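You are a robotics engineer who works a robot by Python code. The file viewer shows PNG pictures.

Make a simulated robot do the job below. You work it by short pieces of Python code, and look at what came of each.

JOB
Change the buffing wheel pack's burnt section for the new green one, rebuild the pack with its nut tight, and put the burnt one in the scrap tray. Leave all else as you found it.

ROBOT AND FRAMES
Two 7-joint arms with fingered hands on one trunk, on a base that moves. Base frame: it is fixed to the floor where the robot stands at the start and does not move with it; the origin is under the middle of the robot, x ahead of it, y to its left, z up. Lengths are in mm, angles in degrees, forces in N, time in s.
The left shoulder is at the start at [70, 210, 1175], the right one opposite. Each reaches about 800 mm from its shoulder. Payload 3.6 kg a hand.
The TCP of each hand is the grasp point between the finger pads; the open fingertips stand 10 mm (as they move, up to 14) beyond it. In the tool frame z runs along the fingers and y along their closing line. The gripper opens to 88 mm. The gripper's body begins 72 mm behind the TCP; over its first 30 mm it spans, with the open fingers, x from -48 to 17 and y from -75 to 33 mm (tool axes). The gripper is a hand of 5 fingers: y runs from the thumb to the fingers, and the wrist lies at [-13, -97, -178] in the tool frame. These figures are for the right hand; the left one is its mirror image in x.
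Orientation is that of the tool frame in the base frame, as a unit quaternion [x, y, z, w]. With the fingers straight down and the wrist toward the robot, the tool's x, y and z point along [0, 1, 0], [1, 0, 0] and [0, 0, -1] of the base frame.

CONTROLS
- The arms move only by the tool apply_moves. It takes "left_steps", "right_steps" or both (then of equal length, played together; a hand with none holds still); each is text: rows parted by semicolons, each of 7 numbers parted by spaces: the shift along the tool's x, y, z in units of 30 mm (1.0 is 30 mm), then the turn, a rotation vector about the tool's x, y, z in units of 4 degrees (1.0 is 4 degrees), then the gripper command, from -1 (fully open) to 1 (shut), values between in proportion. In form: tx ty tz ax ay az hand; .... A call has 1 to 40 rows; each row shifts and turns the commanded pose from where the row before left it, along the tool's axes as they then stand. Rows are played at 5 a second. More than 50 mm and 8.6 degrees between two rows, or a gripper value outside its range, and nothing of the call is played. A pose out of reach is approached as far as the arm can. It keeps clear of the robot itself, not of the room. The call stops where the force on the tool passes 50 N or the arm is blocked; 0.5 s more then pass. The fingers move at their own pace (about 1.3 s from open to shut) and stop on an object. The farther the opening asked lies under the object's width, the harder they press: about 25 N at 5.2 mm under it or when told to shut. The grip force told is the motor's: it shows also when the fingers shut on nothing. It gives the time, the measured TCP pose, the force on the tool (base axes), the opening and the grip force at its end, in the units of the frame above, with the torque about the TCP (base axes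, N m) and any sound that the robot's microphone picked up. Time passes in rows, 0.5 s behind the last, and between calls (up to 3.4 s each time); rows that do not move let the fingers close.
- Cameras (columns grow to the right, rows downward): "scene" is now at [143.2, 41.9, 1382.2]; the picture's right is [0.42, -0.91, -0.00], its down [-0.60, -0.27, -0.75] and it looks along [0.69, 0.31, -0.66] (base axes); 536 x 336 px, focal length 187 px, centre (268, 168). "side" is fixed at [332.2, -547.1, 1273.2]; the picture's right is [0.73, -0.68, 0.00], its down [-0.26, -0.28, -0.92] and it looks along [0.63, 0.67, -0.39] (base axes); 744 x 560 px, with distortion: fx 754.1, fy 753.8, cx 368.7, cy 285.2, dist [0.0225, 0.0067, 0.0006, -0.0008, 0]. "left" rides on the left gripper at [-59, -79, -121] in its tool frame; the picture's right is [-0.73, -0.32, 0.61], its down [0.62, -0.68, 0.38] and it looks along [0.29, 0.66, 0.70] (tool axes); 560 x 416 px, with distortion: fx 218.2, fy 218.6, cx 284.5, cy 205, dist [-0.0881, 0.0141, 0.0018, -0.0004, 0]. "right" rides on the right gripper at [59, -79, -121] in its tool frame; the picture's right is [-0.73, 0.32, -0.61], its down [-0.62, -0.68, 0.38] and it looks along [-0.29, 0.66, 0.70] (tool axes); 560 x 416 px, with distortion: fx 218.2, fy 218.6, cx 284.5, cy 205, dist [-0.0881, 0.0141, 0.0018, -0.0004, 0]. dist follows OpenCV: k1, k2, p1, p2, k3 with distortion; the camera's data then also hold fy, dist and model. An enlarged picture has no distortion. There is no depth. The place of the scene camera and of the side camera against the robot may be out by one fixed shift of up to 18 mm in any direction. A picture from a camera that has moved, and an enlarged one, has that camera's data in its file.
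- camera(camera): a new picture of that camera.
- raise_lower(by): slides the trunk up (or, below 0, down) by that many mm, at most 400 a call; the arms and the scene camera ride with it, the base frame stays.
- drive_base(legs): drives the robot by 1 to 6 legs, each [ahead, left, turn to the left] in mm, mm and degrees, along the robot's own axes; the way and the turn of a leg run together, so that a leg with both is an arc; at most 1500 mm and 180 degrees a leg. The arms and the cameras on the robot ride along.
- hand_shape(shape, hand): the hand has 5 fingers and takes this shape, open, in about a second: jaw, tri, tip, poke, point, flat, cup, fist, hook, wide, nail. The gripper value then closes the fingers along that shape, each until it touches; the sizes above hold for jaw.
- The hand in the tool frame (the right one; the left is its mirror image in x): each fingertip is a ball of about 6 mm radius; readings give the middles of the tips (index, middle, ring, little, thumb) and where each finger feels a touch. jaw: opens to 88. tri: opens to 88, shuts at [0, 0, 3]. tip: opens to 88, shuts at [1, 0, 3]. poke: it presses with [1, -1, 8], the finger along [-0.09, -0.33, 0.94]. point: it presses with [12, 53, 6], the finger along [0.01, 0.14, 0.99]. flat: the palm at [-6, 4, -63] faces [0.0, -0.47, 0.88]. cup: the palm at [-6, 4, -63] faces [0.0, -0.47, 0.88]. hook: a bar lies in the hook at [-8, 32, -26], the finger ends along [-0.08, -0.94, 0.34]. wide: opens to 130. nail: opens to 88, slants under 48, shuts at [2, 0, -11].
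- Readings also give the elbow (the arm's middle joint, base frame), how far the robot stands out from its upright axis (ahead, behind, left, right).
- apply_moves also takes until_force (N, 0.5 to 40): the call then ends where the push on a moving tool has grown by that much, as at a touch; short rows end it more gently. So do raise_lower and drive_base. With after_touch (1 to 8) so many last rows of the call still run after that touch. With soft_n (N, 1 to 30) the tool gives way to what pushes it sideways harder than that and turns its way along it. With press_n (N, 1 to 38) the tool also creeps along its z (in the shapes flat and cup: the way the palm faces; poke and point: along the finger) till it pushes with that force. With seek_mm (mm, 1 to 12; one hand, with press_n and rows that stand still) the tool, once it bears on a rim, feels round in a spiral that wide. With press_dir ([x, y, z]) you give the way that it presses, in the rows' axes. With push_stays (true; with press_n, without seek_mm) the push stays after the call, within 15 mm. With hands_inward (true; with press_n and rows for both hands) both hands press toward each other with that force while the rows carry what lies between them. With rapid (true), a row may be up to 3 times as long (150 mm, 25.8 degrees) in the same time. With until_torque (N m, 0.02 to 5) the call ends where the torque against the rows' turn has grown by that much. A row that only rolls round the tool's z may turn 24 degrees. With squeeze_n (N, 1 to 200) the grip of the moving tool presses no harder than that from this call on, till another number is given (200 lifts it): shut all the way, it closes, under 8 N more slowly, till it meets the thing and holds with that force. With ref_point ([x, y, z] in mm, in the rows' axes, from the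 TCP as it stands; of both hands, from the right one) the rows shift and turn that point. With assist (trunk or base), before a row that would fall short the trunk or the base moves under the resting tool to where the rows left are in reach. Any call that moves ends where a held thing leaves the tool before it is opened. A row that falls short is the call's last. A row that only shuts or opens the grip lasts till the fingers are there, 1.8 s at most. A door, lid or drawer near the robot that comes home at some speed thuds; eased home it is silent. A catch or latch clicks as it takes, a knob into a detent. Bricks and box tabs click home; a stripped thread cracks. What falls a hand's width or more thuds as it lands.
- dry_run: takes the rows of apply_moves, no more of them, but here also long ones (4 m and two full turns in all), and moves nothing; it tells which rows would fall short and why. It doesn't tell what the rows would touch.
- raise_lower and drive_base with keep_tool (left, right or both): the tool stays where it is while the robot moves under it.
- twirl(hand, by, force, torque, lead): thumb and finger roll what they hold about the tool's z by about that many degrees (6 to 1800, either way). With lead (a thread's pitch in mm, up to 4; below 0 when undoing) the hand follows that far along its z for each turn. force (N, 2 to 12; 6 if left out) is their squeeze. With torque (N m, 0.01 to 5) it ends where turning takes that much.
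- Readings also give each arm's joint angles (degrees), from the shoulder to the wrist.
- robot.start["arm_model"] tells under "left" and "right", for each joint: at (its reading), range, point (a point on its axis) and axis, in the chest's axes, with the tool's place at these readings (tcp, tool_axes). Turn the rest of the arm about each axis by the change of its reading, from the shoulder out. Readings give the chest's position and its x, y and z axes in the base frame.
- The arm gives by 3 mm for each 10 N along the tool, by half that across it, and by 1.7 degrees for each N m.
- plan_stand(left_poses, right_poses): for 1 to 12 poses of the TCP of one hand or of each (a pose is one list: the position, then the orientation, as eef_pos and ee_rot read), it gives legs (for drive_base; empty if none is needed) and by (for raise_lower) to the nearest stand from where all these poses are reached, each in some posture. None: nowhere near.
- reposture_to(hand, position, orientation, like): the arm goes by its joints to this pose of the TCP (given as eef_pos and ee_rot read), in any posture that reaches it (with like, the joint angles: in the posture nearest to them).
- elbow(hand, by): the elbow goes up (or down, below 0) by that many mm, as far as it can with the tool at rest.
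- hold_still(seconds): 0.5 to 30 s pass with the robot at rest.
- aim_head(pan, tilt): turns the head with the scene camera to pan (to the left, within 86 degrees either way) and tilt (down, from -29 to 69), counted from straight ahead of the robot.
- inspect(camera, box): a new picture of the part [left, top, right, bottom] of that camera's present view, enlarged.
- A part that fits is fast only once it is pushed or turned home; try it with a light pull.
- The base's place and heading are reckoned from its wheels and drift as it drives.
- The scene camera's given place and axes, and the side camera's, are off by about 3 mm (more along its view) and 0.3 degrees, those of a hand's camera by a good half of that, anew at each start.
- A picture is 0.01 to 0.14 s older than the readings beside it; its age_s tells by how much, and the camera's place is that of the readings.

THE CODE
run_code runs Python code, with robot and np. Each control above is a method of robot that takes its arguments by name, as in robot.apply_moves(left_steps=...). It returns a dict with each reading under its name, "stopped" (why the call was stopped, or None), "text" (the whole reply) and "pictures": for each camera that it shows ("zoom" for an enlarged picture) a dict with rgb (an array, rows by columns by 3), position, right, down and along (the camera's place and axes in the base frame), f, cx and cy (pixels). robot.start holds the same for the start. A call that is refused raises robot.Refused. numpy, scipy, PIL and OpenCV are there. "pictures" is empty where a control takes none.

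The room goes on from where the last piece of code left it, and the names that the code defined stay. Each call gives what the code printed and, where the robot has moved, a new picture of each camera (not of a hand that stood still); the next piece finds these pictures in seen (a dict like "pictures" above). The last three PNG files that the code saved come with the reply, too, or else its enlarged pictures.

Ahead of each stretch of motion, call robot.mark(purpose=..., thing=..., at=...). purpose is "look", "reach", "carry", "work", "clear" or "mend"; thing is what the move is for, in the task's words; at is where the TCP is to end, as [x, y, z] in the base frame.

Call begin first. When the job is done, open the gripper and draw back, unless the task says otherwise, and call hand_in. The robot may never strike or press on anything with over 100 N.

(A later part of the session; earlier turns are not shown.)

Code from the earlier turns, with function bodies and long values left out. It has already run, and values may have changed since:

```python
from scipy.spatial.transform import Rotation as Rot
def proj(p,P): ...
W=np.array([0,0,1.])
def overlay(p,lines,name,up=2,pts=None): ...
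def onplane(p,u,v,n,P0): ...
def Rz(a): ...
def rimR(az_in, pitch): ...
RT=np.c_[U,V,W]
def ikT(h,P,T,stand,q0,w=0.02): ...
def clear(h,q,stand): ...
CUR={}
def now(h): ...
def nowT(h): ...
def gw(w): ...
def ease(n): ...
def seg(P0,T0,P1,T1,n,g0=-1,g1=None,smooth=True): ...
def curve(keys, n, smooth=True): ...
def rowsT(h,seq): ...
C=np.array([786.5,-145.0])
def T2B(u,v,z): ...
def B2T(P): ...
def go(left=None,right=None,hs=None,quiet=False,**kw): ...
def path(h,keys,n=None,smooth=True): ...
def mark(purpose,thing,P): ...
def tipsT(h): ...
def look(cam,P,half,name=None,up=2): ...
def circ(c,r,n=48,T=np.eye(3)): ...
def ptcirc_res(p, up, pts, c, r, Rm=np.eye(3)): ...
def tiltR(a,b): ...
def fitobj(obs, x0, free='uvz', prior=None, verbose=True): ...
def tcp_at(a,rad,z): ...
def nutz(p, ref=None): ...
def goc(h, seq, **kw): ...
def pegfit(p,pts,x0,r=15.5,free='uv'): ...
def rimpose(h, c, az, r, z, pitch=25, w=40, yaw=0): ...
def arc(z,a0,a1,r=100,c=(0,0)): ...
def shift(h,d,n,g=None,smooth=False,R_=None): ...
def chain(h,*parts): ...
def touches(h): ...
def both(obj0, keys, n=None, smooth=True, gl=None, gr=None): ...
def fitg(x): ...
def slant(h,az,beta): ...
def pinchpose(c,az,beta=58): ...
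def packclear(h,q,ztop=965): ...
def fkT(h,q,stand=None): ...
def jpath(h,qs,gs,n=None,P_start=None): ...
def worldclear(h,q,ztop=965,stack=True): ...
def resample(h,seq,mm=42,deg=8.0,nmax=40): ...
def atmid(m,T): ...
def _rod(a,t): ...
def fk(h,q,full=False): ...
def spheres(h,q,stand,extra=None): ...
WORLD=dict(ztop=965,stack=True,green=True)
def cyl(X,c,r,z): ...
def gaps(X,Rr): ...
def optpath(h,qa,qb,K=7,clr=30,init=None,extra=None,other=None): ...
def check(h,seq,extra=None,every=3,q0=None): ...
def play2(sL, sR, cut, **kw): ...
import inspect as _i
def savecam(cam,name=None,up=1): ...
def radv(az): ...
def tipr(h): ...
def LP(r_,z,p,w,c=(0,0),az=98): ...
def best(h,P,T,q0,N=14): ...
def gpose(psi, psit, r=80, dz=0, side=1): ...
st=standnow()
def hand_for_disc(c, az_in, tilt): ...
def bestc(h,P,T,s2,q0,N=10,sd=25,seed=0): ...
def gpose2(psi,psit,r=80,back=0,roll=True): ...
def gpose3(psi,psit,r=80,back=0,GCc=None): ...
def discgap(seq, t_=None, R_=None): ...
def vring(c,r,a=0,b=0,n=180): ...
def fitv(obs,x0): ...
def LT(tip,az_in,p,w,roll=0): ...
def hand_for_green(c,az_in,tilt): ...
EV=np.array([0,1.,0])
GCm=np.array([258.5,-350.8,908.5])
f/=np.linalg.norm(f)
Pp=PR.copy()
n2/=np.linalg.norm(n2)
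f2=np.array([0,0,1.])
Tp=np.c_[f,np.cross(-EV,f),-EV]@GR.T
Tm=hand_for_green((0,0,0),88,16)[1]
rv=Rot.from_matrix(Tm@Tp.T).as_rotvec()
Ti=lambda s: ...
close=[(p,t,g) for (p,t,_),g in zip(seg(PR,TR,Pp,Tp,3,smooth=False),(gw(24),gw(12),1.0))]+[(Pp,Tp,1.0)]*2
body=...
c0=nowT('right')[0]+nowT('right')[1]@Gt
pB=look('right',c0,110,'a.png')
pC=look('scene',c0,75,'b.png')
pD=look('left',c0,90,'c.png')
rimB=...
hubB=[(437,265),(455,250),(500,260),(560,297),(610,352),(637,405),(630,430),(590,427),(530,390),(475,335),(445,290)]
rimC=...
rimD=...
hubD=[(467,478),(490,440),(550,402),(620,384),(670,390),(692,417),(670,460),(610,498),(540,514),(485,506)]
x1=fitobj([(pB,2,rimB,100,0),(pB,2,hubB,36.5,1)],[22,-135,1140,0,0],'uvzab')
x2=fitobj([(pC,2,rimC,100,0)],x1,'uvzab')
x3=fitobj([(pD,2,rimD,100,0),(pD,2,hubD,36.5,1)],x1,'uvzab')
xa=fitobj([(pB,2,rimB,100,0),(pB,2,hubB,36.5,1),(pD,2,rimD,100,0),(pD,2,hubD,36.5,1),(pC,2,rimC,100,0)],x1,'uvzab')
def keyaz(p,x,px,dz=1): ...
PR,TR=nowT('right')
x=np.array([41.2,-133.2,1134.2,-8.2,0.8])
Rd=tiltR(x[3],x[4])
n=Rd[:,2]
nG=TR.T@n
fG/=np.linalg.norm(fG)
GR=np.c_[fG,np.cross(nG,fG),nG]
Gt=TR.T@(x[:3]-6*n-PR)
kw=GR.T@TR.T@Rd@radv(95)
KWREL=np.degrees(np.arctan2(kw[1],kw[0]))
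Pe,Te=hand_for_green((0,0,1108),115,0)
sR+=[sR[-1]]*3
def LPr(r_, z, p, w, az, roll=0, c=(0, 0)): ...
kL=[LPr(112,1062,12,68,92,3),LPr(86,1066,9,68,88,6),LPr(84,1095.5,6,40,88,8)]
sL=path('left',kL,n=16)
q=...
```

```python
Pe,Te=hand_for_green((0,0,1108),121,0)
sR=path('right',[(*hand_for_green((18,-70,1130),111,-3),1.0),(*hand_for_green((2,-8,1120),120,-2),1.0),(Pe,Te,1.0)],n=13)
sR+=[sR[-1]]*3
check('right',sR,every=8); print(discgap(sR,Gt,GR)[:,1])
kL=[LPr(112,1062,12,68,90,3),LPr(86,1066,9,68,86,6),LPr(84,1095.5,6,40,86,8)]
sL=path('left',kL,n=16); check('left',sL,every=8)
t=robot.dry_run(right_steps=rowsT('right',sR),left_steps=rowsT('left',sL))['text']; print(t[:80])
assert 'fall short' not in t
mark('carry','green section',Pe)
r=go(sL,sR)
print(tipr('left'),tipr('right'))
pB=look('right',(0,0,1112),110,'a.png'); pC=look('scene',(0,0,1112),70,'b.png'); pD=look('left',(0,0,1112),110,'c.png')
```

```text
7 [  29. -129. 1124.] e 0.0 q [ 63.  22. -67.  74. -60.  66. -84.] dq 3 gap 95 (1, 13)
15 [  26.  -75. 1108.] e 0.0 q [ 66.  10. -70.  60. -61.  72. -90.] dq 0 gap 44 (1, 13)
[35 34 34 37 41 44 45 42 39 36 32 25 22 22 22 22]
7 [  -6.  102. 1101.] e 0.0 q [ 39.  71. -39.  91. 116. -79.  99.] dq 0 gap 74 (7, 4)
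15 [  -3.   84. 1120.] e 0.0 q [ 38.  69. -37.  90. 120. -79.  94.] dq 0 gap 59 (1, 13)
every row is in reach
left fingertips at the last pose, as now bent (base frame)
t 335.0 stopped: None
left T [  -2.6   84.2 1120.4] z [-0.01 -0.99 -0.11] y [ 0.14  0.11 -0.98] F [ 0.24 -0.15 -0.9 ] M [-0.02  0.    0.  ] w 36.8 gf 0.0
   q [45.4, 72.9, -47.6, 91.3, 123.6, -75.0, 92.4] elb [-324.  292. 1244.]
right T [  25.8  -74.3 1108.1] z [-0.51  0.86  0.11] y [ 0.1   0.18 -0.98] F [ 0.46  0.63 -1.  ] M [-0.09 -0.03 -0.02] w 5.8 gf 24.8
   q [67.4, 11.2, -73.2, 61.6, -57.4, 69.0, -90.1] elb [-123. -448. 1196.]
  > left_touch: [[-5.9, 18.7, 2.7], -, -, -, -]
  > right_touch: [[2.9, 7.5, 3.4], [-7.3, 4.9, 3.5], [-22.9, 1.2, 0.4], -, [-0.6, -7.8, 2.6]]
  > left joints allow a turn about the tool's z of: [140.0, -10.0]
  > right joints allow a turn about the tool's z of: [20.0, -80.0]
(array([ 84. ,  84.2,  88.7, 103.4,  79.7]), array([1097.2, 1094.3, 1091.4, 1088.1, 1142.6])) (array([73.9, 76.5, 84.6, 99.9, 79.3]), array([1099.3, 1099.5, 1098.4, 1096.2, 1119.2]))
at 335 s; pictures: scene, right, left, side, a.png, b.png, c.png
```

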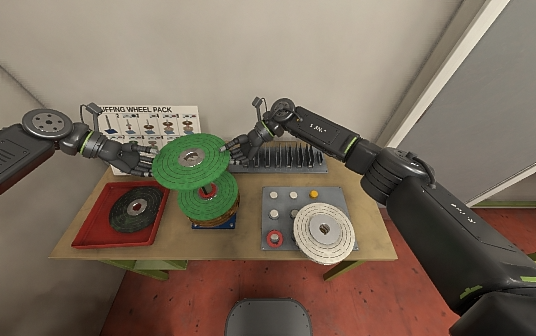

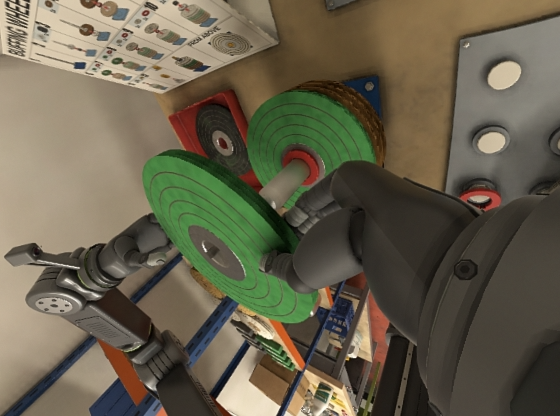

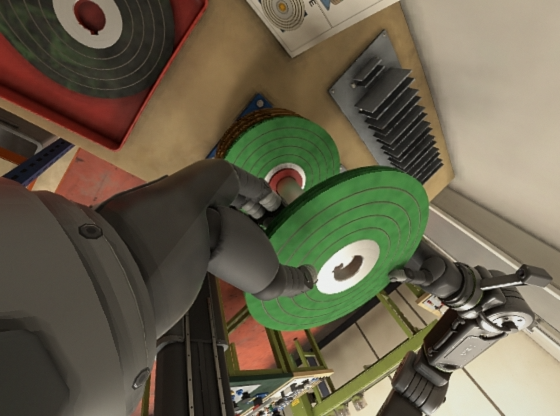

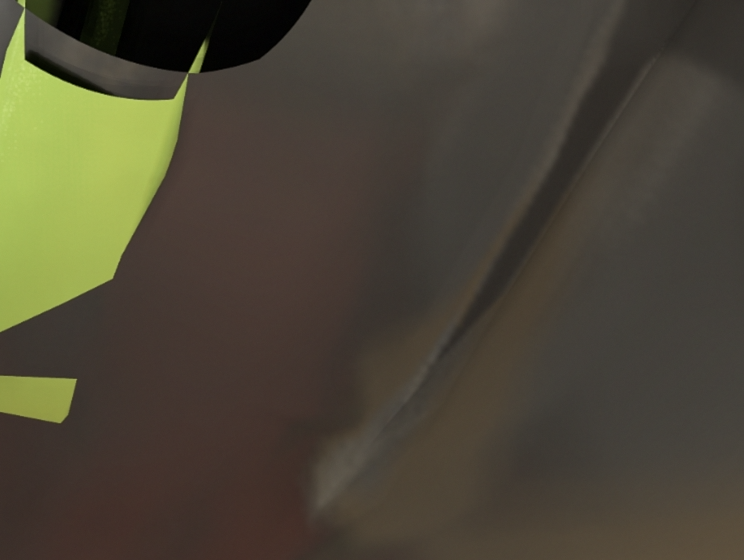

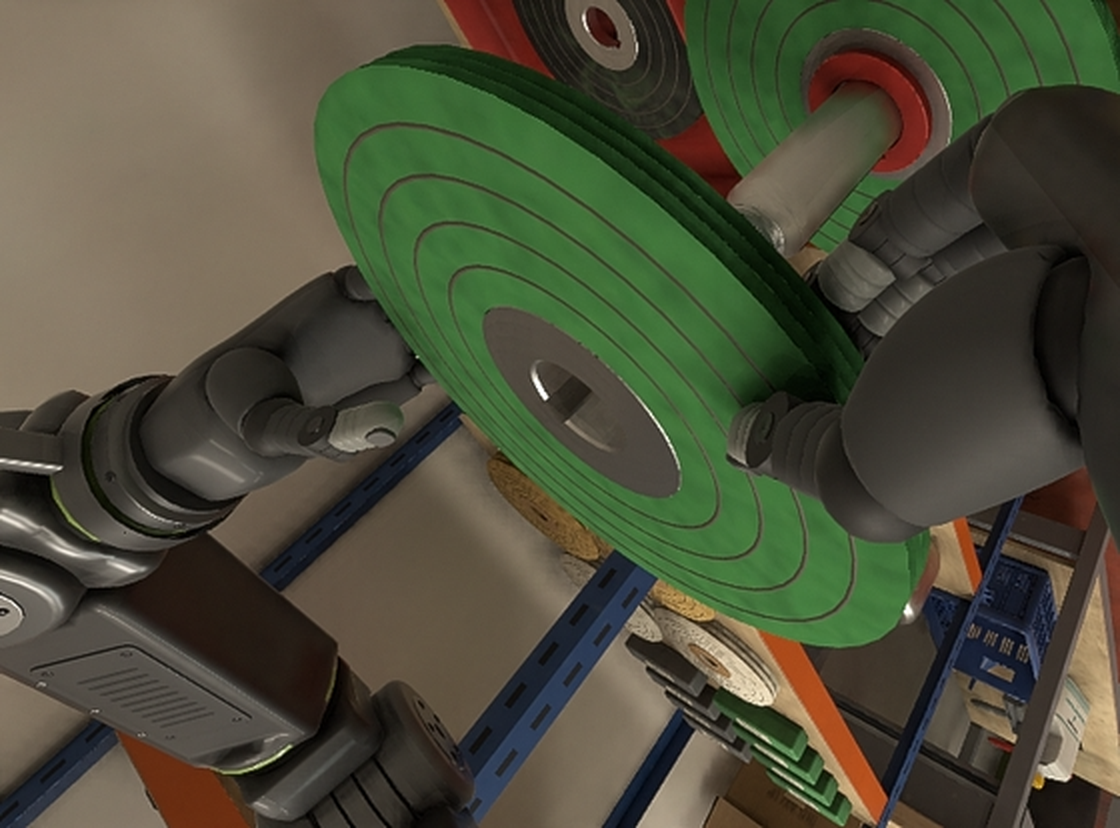

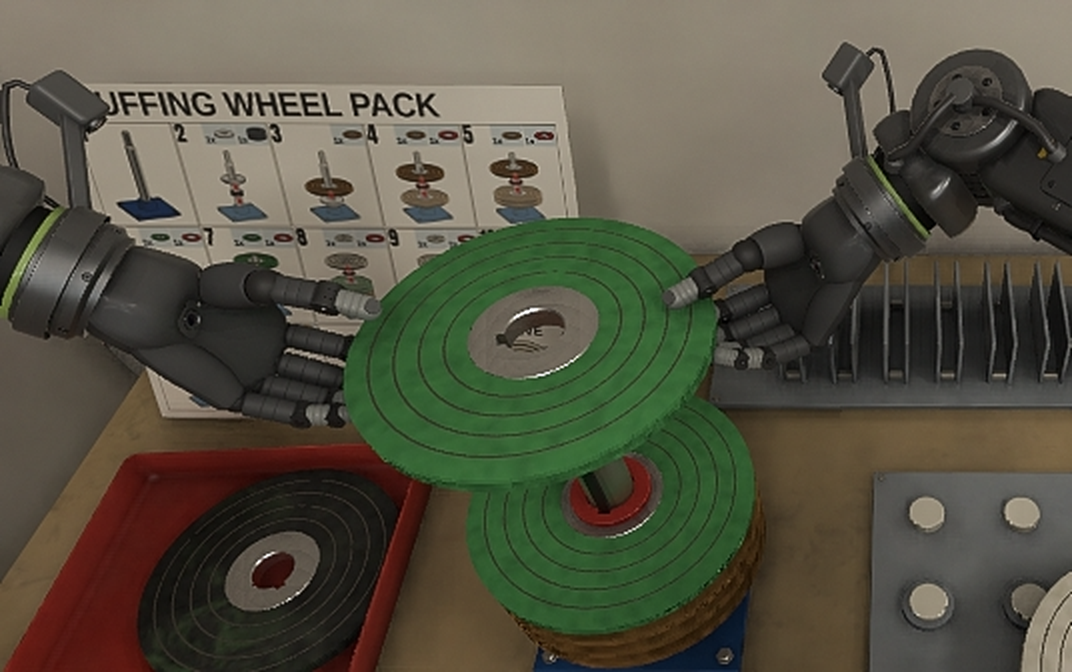

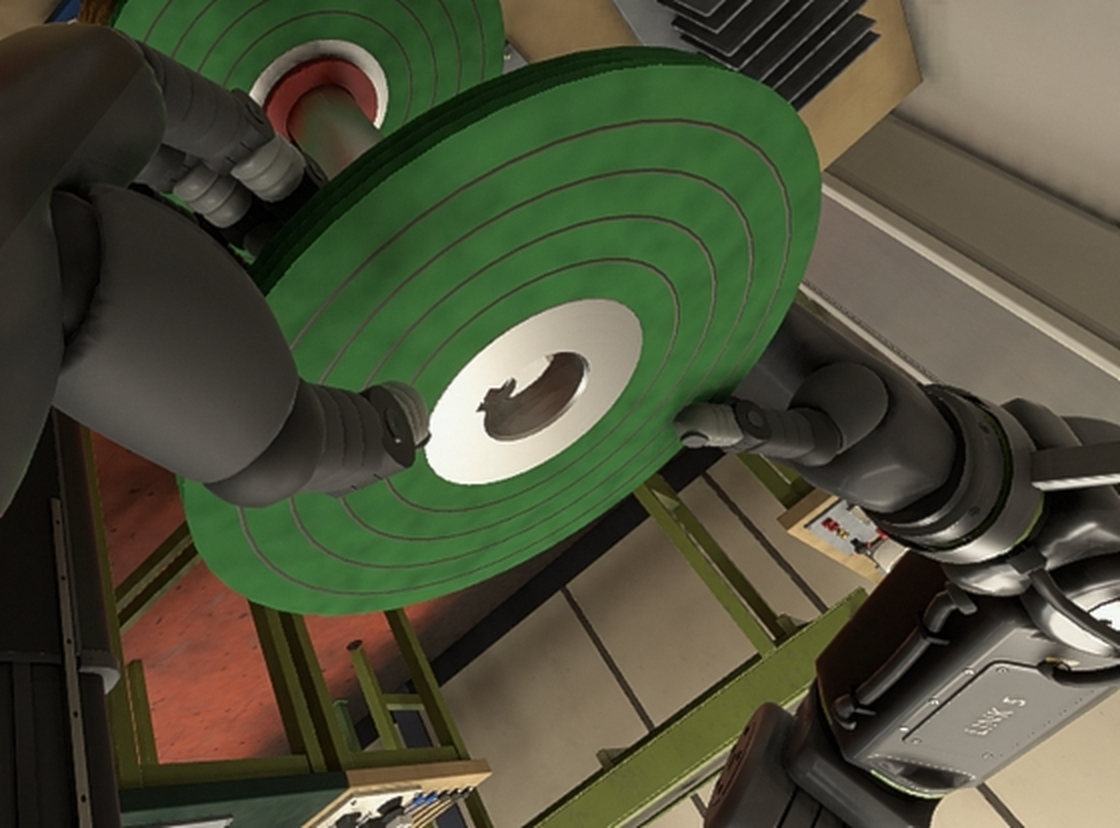

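```python
from scipy.ndimage import map_coordinates, gaussian_filter
def ringpx(p,x,r,dz=0,n=120):
    a=np.linspace(0,2*np.pi,n,endpoint=False); Rm=tiltR(x[3],x[4]); L=x[:3]+np.c_[r*np.cos(a),r*np.sin(a),0*a+dz]@Rm.T
    return proj(p,L@RT.T+np.r_[C,0])
def samp(im,q): return map_coordinates(im,[q[...,1]-0.5,q[...,0]-0.5],order=1,cval=np.nan)
def greenfit(pics,x0,radii,it=3,span=4.0,show=None):
    x=np.array(x0,float)
    for k in range(it):
        obs=[]; s=np.linspace(-span,span,41)
        for p in pics:
            im=gaussian_filter(p['rgb'].astype(float),(0.7,0.7,0)); gn=(im[...,1]-im[...,0])/(im[...,1]+im[...,0]+8)
            for r_,dz,kind in [(36.5,1,'e')]+[(r,0,'l') for r in radii]:
                Qs=np.stack([ringpx(p,x,r_+d,dz) for d in s],1); v=samp(gn,Qs); pts=[]
                for i in range(len(v)):
                    w=v[i]
                    if np.isnan(w).any(): continue
                    if kind=='e':
                        if w[:4].mean()<0.06 and w[-4:].mean()>0.18:
                            th=(w[:4].mean()+w[-4:].mean())/2; j=np.argmax(w>th); f=(th-w[j-1])/(w[j]-w[j-1]+1e-9); pts.append(Qs[i,j-1]*(1-f)+Qs[i,j]*f)
                    elif min(w[:3].mean(),w[-3:].mean())>0.18 and w.min()<0.75*min(w[:3].mean(),w[-3:].mean()):
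                        d=np.maximum(0,(w.min()+w.max())/2-w); pts.append((Qs[i]*d[:,None]).sum(0)/d.sum())
                if len(pts)>5: obs.append((p,1,np.array(pts)[::2],r_,dz))
        x=fitobj(obs,x,'uvzab',verbose=(k==it-1)); span=max(2.5,span*0.75)
    if show: overlay(pics[0],[circ(x[:3],r,96,tiltR(x[3],x[4])) for r in (17,36.5,100)+tuple(radii)],show)
    return x,obs
rimD=[(262,300),(330,218),(430,140),(540,88),(650,66),(740,74),(800,115),(821,190),(805,280),(740,385),(640,485),(520,565),(400,607),(320,614),(240,595),(195,545)]
xD=fitobj([(pD,2,rimD,100,0)],[0,0,1114,0,0],'uvzab')
im=gaussian_filter(pD['rgb'].astype(float),(0.7,0.7,0)); gn=(im[...,1]-im[...,0])/(im[...,1]+im[...,0]+8)
rs=np.arange(30,98,0.5); prof=[np.nanmedian(samp(gn,ringpx(pD,xD,r))) for r in rs]; print([(r,round(p_,2)) for r,p_ in zip(rs,prof) if p_<0.27])
```

```text
fit [   1.07    0.45 1113.87   -0.76    1.57] rms 0.47
[(np.float64(30.0), np.float64(-0.02)), (np.float64(30.5), np.float64(-0.02)), (np.float64(31.0), np.float64(-0.02)), (np.float64(31.5), np.float64(-0.02)), (np.float64(32.0), np.float64(-0.01)), (np.float64(32.5), np.float64(-0.01)), (np.float64(33.0), np.float64(-0.01)), (np.float64(33.5), np.float64(-0.01)), (np.float64(34.0), np.float64(-0.01)), (np.float64(34.5), np.float64(-0.01)), (np.float64(35.0), np.float64(-0.0)), (np.float64(35.5), np.float64(0.0)), (np.float64(36.0), np.float64(0.01)), (np.float64(36.5), np.float64(0.03)), (np.float64(37.0), np.float64(0.06)), (np.float64(37.5), np.float64(0.11)), (np.float64(38.0), np.float64(0.17)), (np.float64(38.5), np.float64(0.2)), (np.float64(39.0), np.float64(0.23)), (np.float64(39.5), np.float64(0.25)), (np.float64(40.0), np.float64(0.25)), (np.float64(40.5), np.float64(0.25)), (np.float64(41.0), np.float64(0.26)),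 (np.float64(41.5), np.float64(0.26)), (np.float64(42.0), np.float64(0.26)), (np.float64(42.5), np.float64(0.26)), (np.float64(43.0), np.float64(0.26)), (np.float64(43.5), np.float64(0.26)), (np.float64(44.0), np.float64(0.26)), (np.float64(44.5), np.float64(0.26)), (np.float64(45.0), np.float64(0.26)), (np.float64(45.5), np.float64(0.26)), (np.float64(46.0), np.float64(0.26)), (np.float64(46.5), np.float64(0.25)), (np.float64(47.0), np.float64(0.25)), (np.float64(47.5), np.float64(0.25)), (np.float64(48.0), np.float64(0.23)), (np.float64(48.5), np.float64(0.22)), (np.float64(49.0), np.float64(0.21)), (np.float64(49.5), np.float64(0.2)), (np.float64(50.0), np.float64(0.2)), (np.float64(50.5), np.float64(0.2)), (np.float64(51.0), np.float64(0.21)), (np.float64(51.5), np.float64(0.21)), (np.float64(52.0), np.float64(0.24)), (np.float64(52.5), np.float64(0.26)), (np.float64(53.0), np.float64(0.26)), (np.float64(53.5), np.float64(0.27)), (np.float64(54.0), np.float64(0.27)), (np.float64(54.5), np.float64(0.27)), (np.float64(55.0), np.float64(0.27)), (np.float64(55.5), np.float64(0.27)), (np.float64(56.0), np.float64(0.27)), (np.float64(56.5), np.float64(0.27)), (np.float64(57.0), np.float64(0.27)), (np.float64(57.5), np.float64(0.27)), (np.float64(58.0), np.float64(0.27)), (np.float64(58.5), np.float64(0.26)), (np.float64(59.0), np.float64(0.26)), (np.float64(59.5), np.float64(0.26)), (np.float64(60.0), np.float64(0.25)), (np.float64(60.5), np.float64(0.25)), (np.float64(61.0), np.float64(0.24)), (np.float64(61.5), np.float64(0.23)), (np.float64(62.0), np.float64(0.22)), (np.float64(62.5), np.float64(0.21)), (np.float64(63.0), np.float64(0.21)), (np.float64(63.5), np.float64(0.21)), (np.float64(64.0), np.float64(0.21)), (np.float64(64.5), np.float64(0.22)), (np.float64(65.0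), np.float64(0.24)), (np.float64(65.5), np.float64(0.25)), (np.float64(66.0), np.float64(0.26)), (np.float64(66.5), np.float64(0.26)), (np.float64(67.0), np.float64(0.27)), (np.float64(67.5), np.float64(0.27)), (np.float64(68.0), np.float64(0.27)), (np.float64(68.5), np.float64(0.27)), (np.float64(69.0), np.float64(0.27)), (np.float64(69.5), np.float64(0.27)), (np.float64(70.0), np.float64(0.27)), (np.float64(70.5), np.float64(0.27)), (np.float64(71.0), np.float64(0.27)), (np.float64(71.5), np.float64(0.26)), (np.float64(72.0), np.float64(0.26)), (np.float64(72.5), np.float64(0.26)), (np.float64(73.0), np.float64(0.25)), (np.float64(73.5), np.float64(0.24)), (np.float64(74.0), np.float64(0.23)), (np.float64(74.5), np.float64(0.22)), (np.float64(75.0), np.float64(0.21)), (np.float64(75.5), np.float64(0.21)), (np.float64(76.0), np.float64(0.21)), (np.float64(76.5), np.float64(0.21)), (np.float64(77.0), np.float64(0.22)), (np.float64(77.5), np.float64(0.22)), (np.float64(78.0), np.float64(0.23)), (np.float64(78.5), np.float64(0.25)), (np.float64(79.0), np.float64(0.26)), (np.float64(79.5), np.float64(0.26)), (np.float64(80.0), np.float64(0.26)), (np.float64(80.5), np.float64(0.26)), (np.float64(81.0), np.float64(0.26)), (np.float64(81.5), np.float64(0.27)), (np.float64(82.0), np.float64(0.27)), (np.float64(82.5), np.float64(0.27)), (np.float64(83.0), np.float64(0.27)), (np.float64(83.5), np.float64(0.27)), (np.float64(84.0), np.float64(0.26)), (np.float64(84.5), np.float64(0.26)), (np.float64(85.0), np.float64(0.26)), (np.float64(85.5), np.float64(0.25)), (np.float64(86.0), np.float64(0.25)), (np.float64(86.5), np.float64(0.24)), (np.float64(87.0), np.float64(0.22)), (np.float64(87.5), np.float64(0.21)), (np.float64(88.0), np.float64(0.2)), (np.float64(88.5), np.float64(0.2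)), (np.float64(89.0), np.float64(0.21)), (np.float64(89.5), np.float64(0.21)), (np.float64(90.0), np.float64(0.21)), (np.float64(90.5), np.float64(0.22)), (np.float64(91.0), np.float64(0.23)), (np.float64(91.5), np.float64(0.25)), (np.float64(92.0), np.float64(0.26)), (np.float64(92.5), np.float64(0.26)), (np.float64(93.0), np.float64(0.27)), (np.float64(93.5), np.float64(0.27)), (np.float64(94.0), np.float64(0.27)), (np.float64(94.5), np.float64(0.27)), (np.float64(95.0), np.float64(0.27)), (np.float64(95.5), np.float64(0.27)), (np.float64(96.0), np.float64(0.27)), (np.float64(96.5), np.float64(0.27)), (np.float64(97.0), np.float64(0.26)), (np.float64(97.5), np.float64(0.26))]
at 335 s; pictures: none, as the robot has not moved
```

```python
RAD=(50,63,76,89)
src=_i.getsource(greenfit).replace("(36.5,1,'e')","(37.2,0.5,'e')").replace("w[-4:].mean()>0.18","w[-4:].mean()>0.15").replace(">0.18 and w.min()<0.75",">0.15 and w.min()<0.8"); exec(src)
xL,o=greenfit([pD],xD,RAD); print([len(a[2]) for a in o],[round(float(np.mean(ptcirc_res(a[0],1,a[2],xL[:3]+tiltR(xL[3],xL[4])[:,2]*a[4],a[3],tiltR(xL[3],xL[4])))),2) for a in o])
xR,o=greenfit([pB],xD,RAD,show='a.png'); print([len(a[2]) for a in o])
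xS,o=greenfit([pC],xD,RAD); print([len(a[2]) for a in o])
xA,o=greenfit([pB,pD],xD,RAD)
print(keyaz(pD,xL,(487,398)),keyaz(pC,xS,(497,340)))
```

```text
fit [  -0.22   -5.24 1112.66   -0.22    1.55] rms 0.34
[55, 38, 39, 38, 35] [0.04, -0.53, -0.24, 0.06, 0.39]
fit [  -3.09    5.89 1115.2    -0.45    1.28] rms 0.38
[49, 30, 27, 23, 19]
fit [  10.77    6.81 1106.85   -0.13    1.76] rms 0.18
[60, 3, 4]
fit [  -0.1    -2.79 1113.52    0.62    0.84] rms 0.6
(109.0, 20.7) (112.5, 20.6)
at 335 s; pictures: a.png
```

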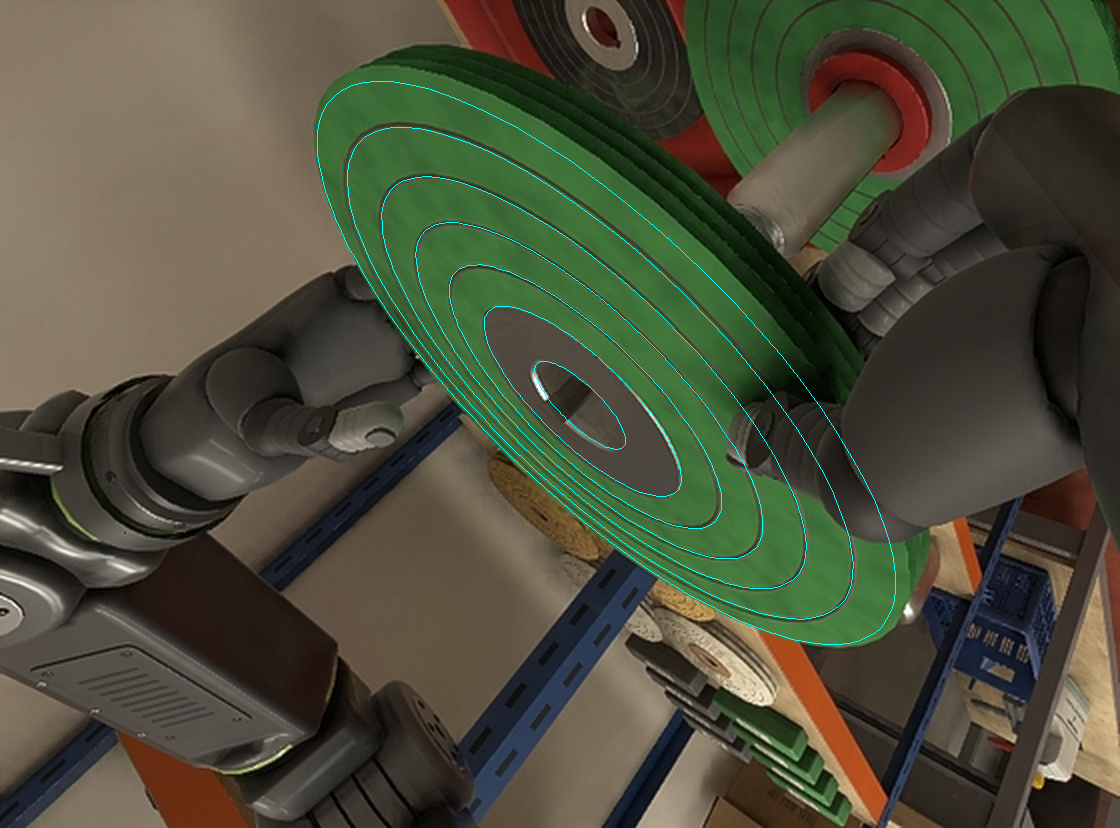

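```python
RAD=(48.8,61.6,74.4,87.2)
src=src.replace("(37.2,0.5,'e')","(36.0,0.3,'e')"); exec(src)
xL,o=greenfit([pD],xD,RAD); print([round(float(np.mean(ptcirc_res(a[0],1,a[2],xL[:3]+tiltR(xL[3],xL[4])[:,2]*a[4],a[3],tiltR(xL[3],xL[4])))),2) for a in o])
xR,o=greenfit([pB],xD,RAD); xA,o=greenfit([pB,pD],xD,RAD)
pE=look('left',xA[:3],28,'a.png'); pF=look('scene',xA[:3],22,'b.png')
```

```text
fit [   0.74   -1.03 1114.96   -0.3     1.63] rms 0.3
[0.27, -0.45, -0.23, 0.01, 0.24]
fit [  -0.36    2.35 1116.76   -0.1     1.54] rms 0.27
fit [   0.41    1.52 1116.29   -0.16    0.93] rms 0.58
at 335 s; pictures: a.png, b.png
```

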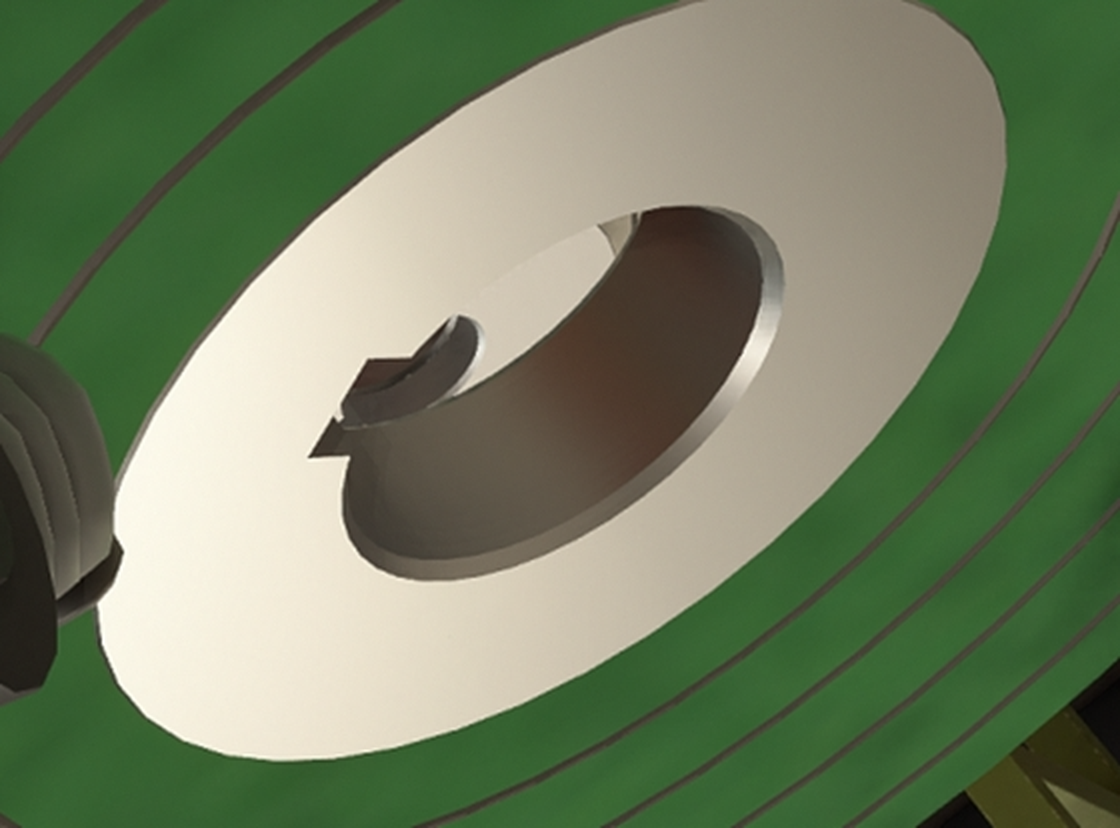

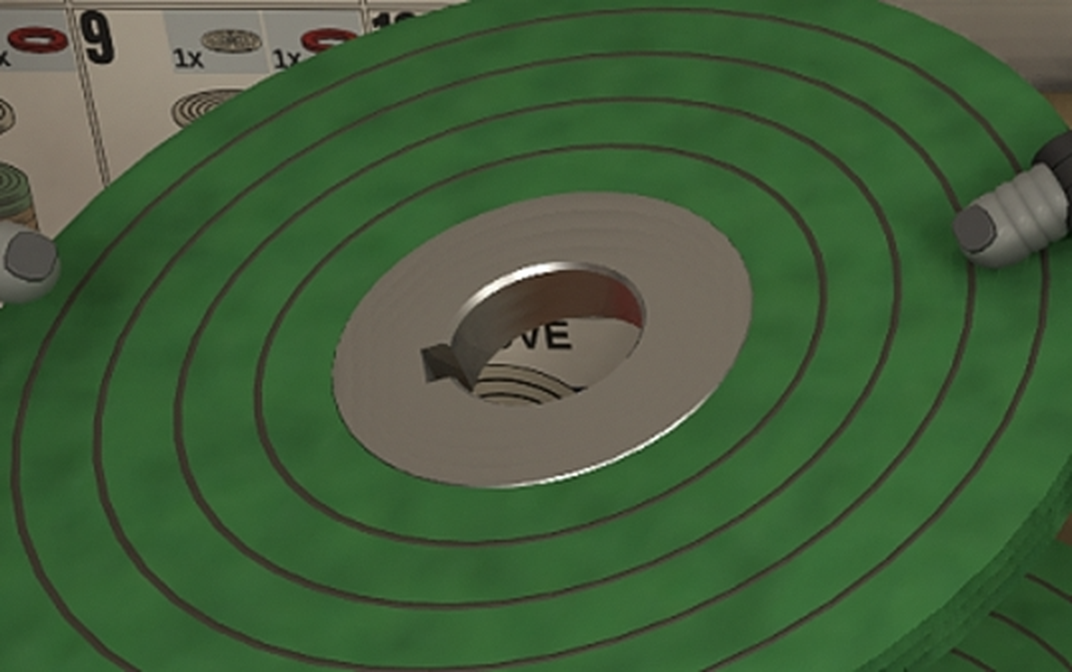

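```python
print(keyaz(pE,xL,(339,407.5),0.3))
xS,o=greenfit([pF],xA,RAD); print(keyaz(pF,xS,(423.5,366),0.3))
def RPr(r_,z,p,w,az,roll=0,c=(0,0),off=0):
    T=rimR(az+180-3.5+off,p)@Rz(roll); tip=np.r_[np.array(c)+r_*radv(az)[:2],z]
    return (tip-T@np.array([5,w/2+5.5,2.6]),T,gw(w))
PR,TR=nowT('right'); PL,TL=nowT('left'); tR=tipsT('right'); tL=tipsT('left')
azR=np.degrees(np.arctan2(tR[0,1],tR[0,0])); print(azR,np.degrees(np.arctan2(tL[0,1],tL[0,0])),tL[0],tR[0])
DZ=-62.0; zb=1102.5+DZ   # underside
e=ease(9)
sR=[(PR+W*DZ*s,TR,1.0) for s in e]+[(PR+W*DZ,TR,1.0)]*4
sL=[LPr(84-3*s,1096.3+DZ*s,6-2*s,38-18*s,86,8+s) for s in e]
sL+=[(*LPr(81,1096.3+DZ,4,w,86,9)[:2],g) for w,g in ((16,gw(14)),(13,1.0),(12,1.0),(12,1.0))]
# right lets go and steps back, left turns on
kR=[(PR+W*DZ,TR,1.0),RPr(78,zb-8,0,30,azR,-7,off=8),RPr(84,zb-10,3,34,-90,-7),RPr(84,zb-10,4,32,-105,-8),RPr(81,zb-8,4,26,-118,-9)]
sR2=curve(kR,14)
sL2=[sL[-1]]*4+[(*LPr(81,1096.3+DZ,4,12,86+16*s,9)[:2],1.0) for s in ease(10)]
sR+=sR2; sL+=sL2
check('right',sR,every=3); check('left',sL,every=9)
print(robot.dry_run(right_steps=rowsT('right',sR),left_steps=rowsT('left',sL))['text'])
```

```text
(112.5, 20.6)
fit [   2.94    1.88 1116.56   -0.51    2.18] rms 0.27
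(113.1, 20.7)
-68.58937320541706 86.59723985800721 [   4.99   83.87 1097.15] [  26.99  -68.84 1099.33]
2 [  26.  -74. 1092.] e 0.0 q [ 66.  10. -74.  58. -57.  69. -93.] dq 1 gap 43 (1, 13)
5 [  26.  -74. 1062.] e 0.0 q [ 64.   8. -74.  54. -58.  69. -97.] dq 1 gap 43 (1, 13)
8 [  26.  -74. 1046.] e 0.0 q [ 62.   7. -74.  51. -58.  70. -99.] dq 0 gap 37 (0, 15)
11 [  26.  -74. 1046.] e 0.0 q [ 62.   7. -74.  51. -58.  70. -99.] dq 0 gap 37 (0, 15)
14 [  25.  -76. 1050.] e 0.0 q [ 64.  10. -76.  57. -60.  67. -93.] dq 5 gap 42 (0, 15)
17 [  13.  -82. 1052.] e 0.0 q [ 65.  21. -82.  81. -71.  48. -65.] dq 10 gap 46 (0, 15)
20 [  -9.  -85. 1052.] e 0.0 q [  65.   27.  -88.  101. -106.   36.  -18.] dq 18 gap 47 (0, 15)
23 [ -35.  -77. 1051.] e 0.0 q [  53.   24.  -80.  114. -146.   53.   19.] dq 10 gap 45 (0, 15)
26 [ -45.  -69. 1050.] e 0.0 q [  48.   19.  -79.  116. -160.   63.   30.] dq 1 gap 44 (0, 15)
8 [  -2.   82. 1049.] e 0.0 q [ 39.  68. -50.  84. 124. -70.  82.] dq 0 gap 42 (0, 15)
17 [  -2.   83. 1045.] e 0.0 q [ 38.  68. -50.  84. 124. -69.  82.] dq 0 gap 38 (0, 15)
26 [ -24.   79. 1045.] e 0.0 q [ 28.  80. -51. 102. 128. -46.  92.] dq 0 gap 33 (7, 4)
every row is in reach
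left fingertips at the last pose, as now bent (base frame): [[791.0, -63.0, 1022.0], [777.0, -64.0, 1019.0], [764.0, -62.0, 1014.0], [752.0, -51.0, 1010.0], [779.0, -66.0, 1067.0]]
right fingertips at the last pose, as now bent (base frame): [[729.0, -201.0, 1040.0], [722.0, -194.0, 1041.0], [709.0, -185.0, 1041.0], [693.0, -183.0, 1041.0], [726.0, -197.0, 1061.0]]
at 335 s; pictures: scene, side
```

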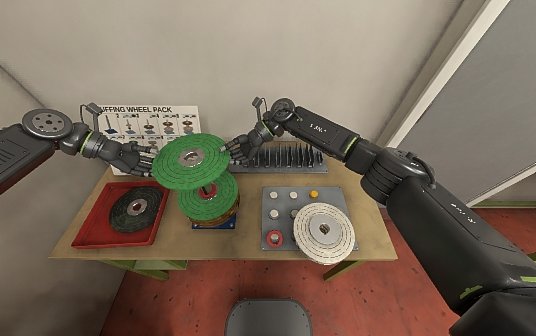

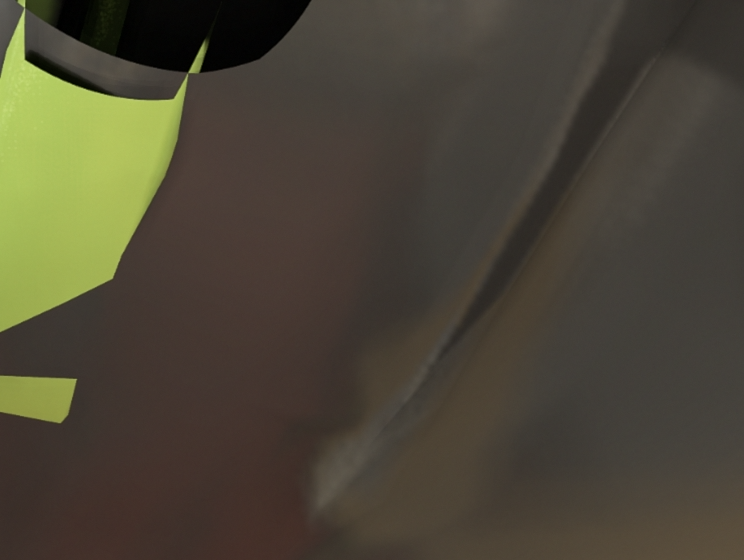

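```python
sR=sR[:13]; sL=sL[:13]
Po,To,go_=RPr(77,zb-7,-3,28,azR,-9,off=11)
print(Po-(PR+W*DZ),np.degrees(Rot.from_matrix(To@TR.T).magnitude()))
sR+=seg(PR+W*DZ,TR,Po,To,2,gw(8),go_,smooth=False)
sR+=curve([(Po,To,go_),RPr(82,zb-10,1,33,-80,-8,off=4),RPr(84,zb-10,3,34,-92,-8),RPr(84,zb-10,4,32,-104,-8),RPr(81,zb-8,4,27,-115,-9)],14)
sL+=[sL[-1]]*5+[(*LPr(81,1096.3+DZ,4,12,86+16*s,9)[:2],1.0) for s in ease(11)]
mark('carry','green section',sL[-1][0])
r=go(sL,sR)
print(tipr('left'),tipr('right'))
pB=look('right',(0,0,1052),110,'a.png'); pC=look('scene',(0,0,1052),70,'b.png'); pD=look('left',(0,0,1052),110,'c.png')
xL,o=greenfit([pD],[0,0,1053,0,0],RAD,span=6,it=5); xR,o=greenfit([pB],xL,RAD,it=4)
```

```text
[-2.93 -4.37  5.72] 3.870177514666553
t 341.5 stopped: None
left T [ -22.7   80.4 1045.9] z [ 0.27 -0.96 -0.07] y [ 0.13  0.11 -0.99] F [-0.08 -0.95  0.4 ] M [0.03 0.06 0.02] w 14.1 gf 25.0
   q [27.1, 80.9, -48.7, 102.3, 128.3, -45.9, 92.0] elb [-367.  302. 1253.]
right T [ -42.2  -72.5 1049.6] z [ 0.47  0.88 -0.07] y [ 0.1  -0.14 -0.99] F [-1.17 -0.29 -0.6 ] M [ 0.05  0.02 -0.01] w 26.7 gf 0.0
   q [55.7, 21.5, -85.3, 116.4, -155.3, 58.1, 33.4] elb [-166. -501. 1142.]
  > left_touch: [[-6.3, 13.4, 4.0], [7.9, 9.2, 2.2], [22.5, 6.4, -0.1], -, [-0.8, -2.8, -0.2]]
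  > right_touch: [[5.8, 16.5, 3.7], -, -, -, -]
  > left joints allow a turn about the tool's z of: [30.0, -40.0]
  > right joints allow a turn about the tool's z of: [240.0, -10.0]
(array([81.9, 83.5, 86.6, 99.4, 83.6]), array([1030.5, 1031.8, 1033.2, 1028.2, 1052.9])) (array([ 81.9,  81.2,  88.7, 103.4,  79.6]), array([1028.5, 1028. , 1025.9, 1023. , 1070.2]))
fit [   0.67   -2.76 1049.51    1.19   -0.73] rms 0.68
fit [   2.79    1.19 1047.05    1.74    3.26] rms 0.59
at 341 s; pictures: scene, right, left, side, a.png, b.png, c.png
```

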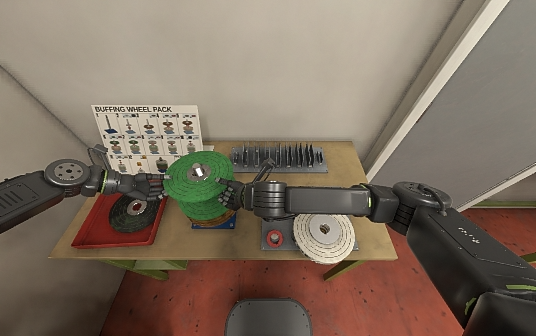

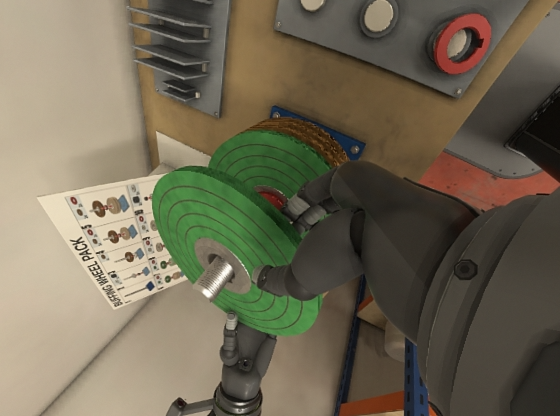

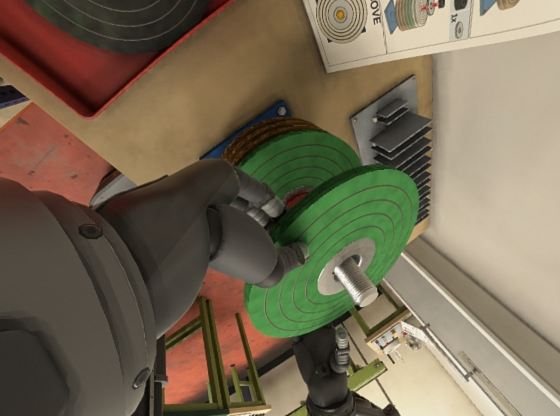

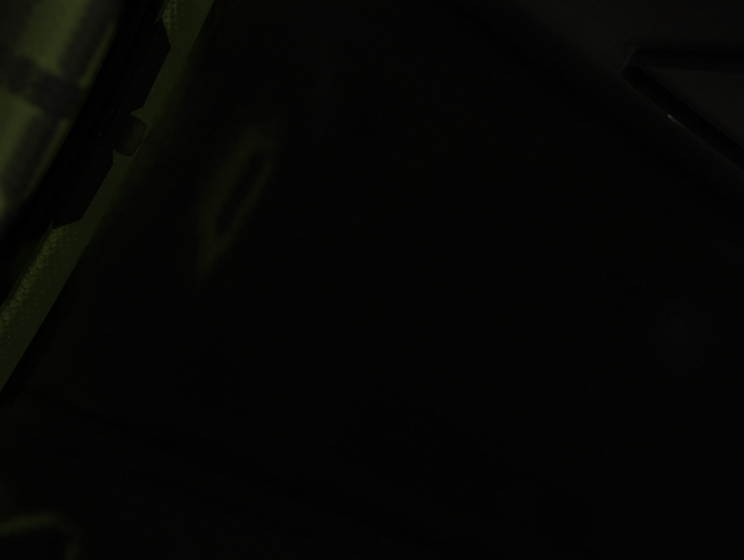

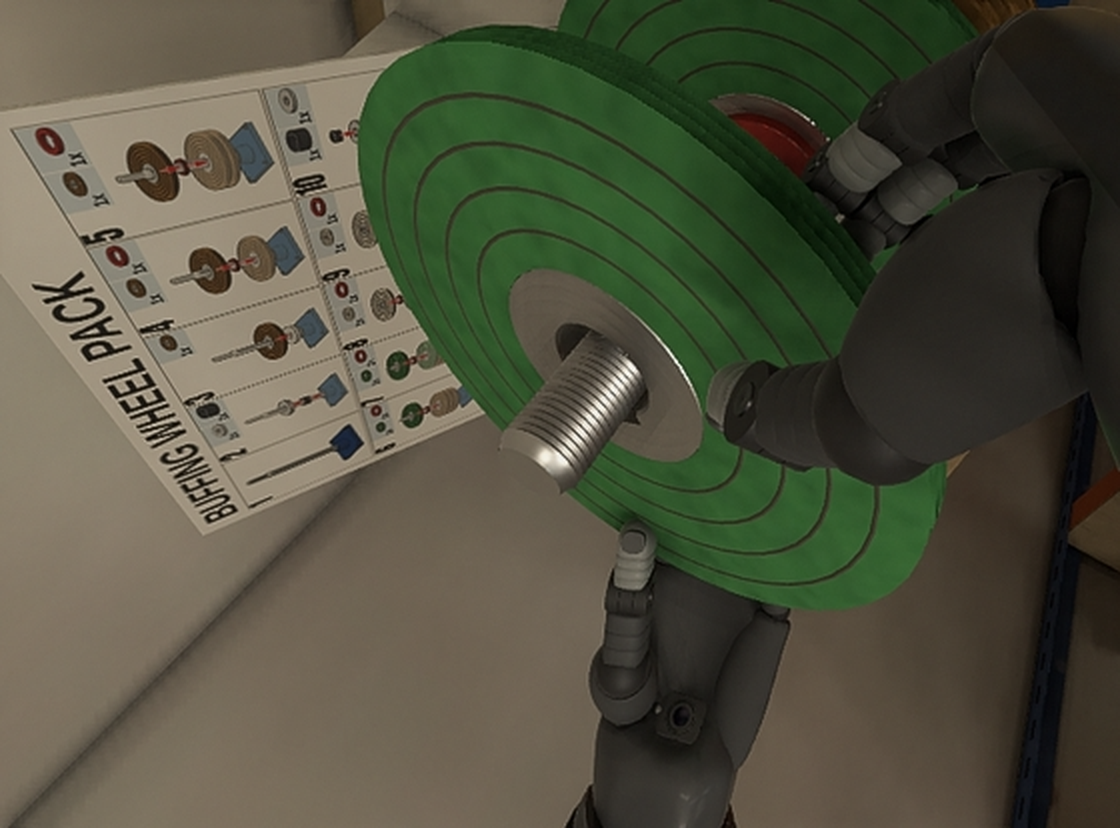

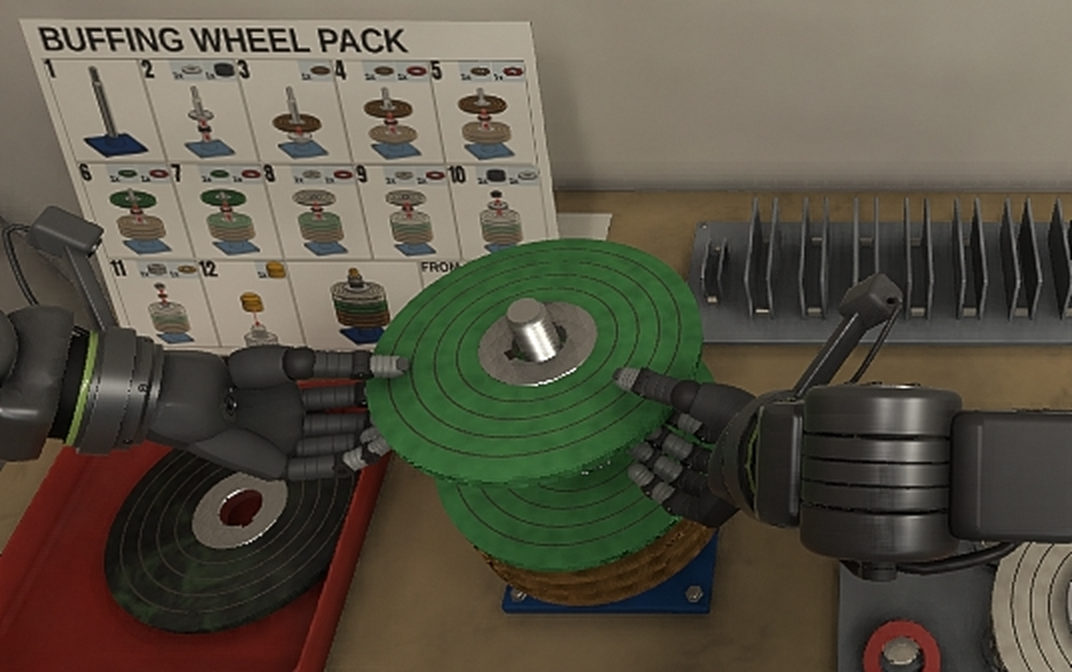

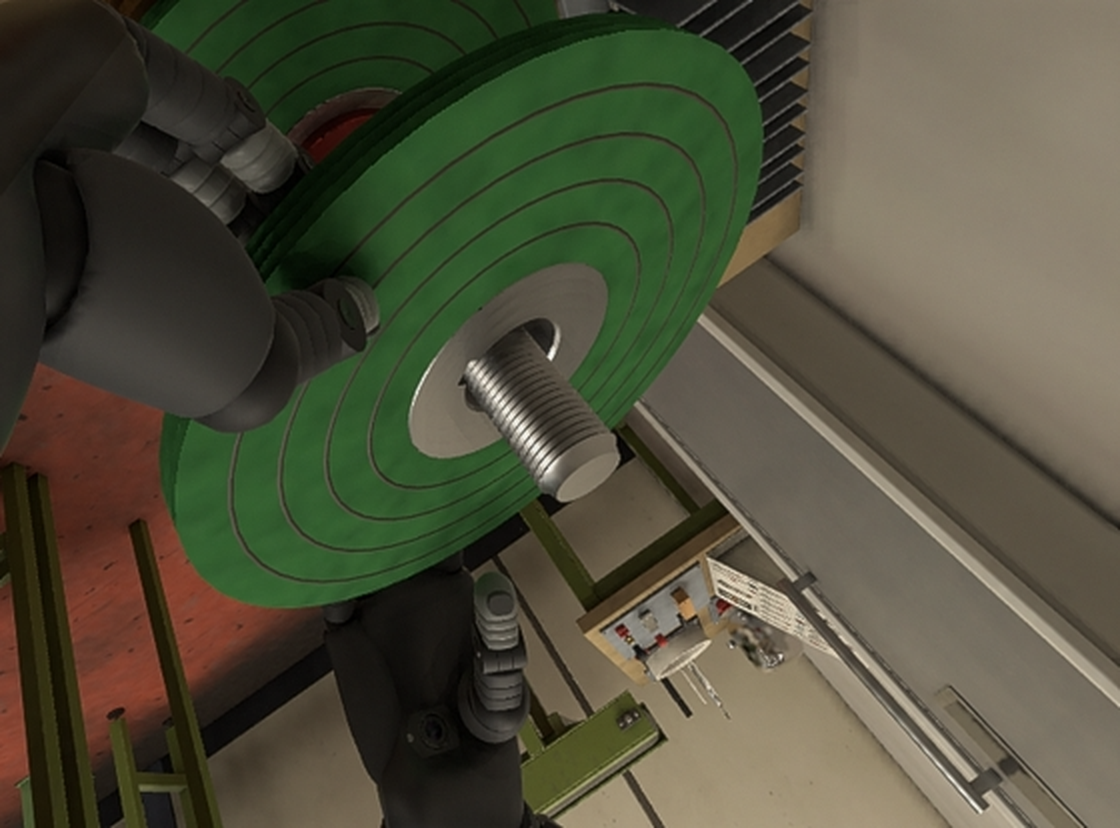

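```python
xA,o=greenfit([pB,pD],xL,RAD)
pF=look('scene',xA[:3],22,'b.png'); xS,o=greenfit([pF],xA,RAD)
pE=look('right',xA[:3],30,'a.png')
print(CUR['right_fingertips'],CUR['left_fingertips'])
```

```text
fit [   0.79   -2.74 1049.13    1.63   -0.42] rms 0.72
fit [   3.57    2.23 1045.39    0.12    5.81] rms 0.36
[[4.2, 21.8, 3.6], [-9.4, 20.1, 4.7], [-23.1, 20.4, -0.2], [-36.4, 22.1, -11.3], [0.5, -21.1, 2.9]] [[-5.6, 16.3, 3.1], [9.3, 12.8, 1.4], [23.1, 9.3, 0.6], [34.9, 13.2, -9.0], [-1.8, -6.8, -0.5]]
at 341 s; pictures: b.png, a.png
```

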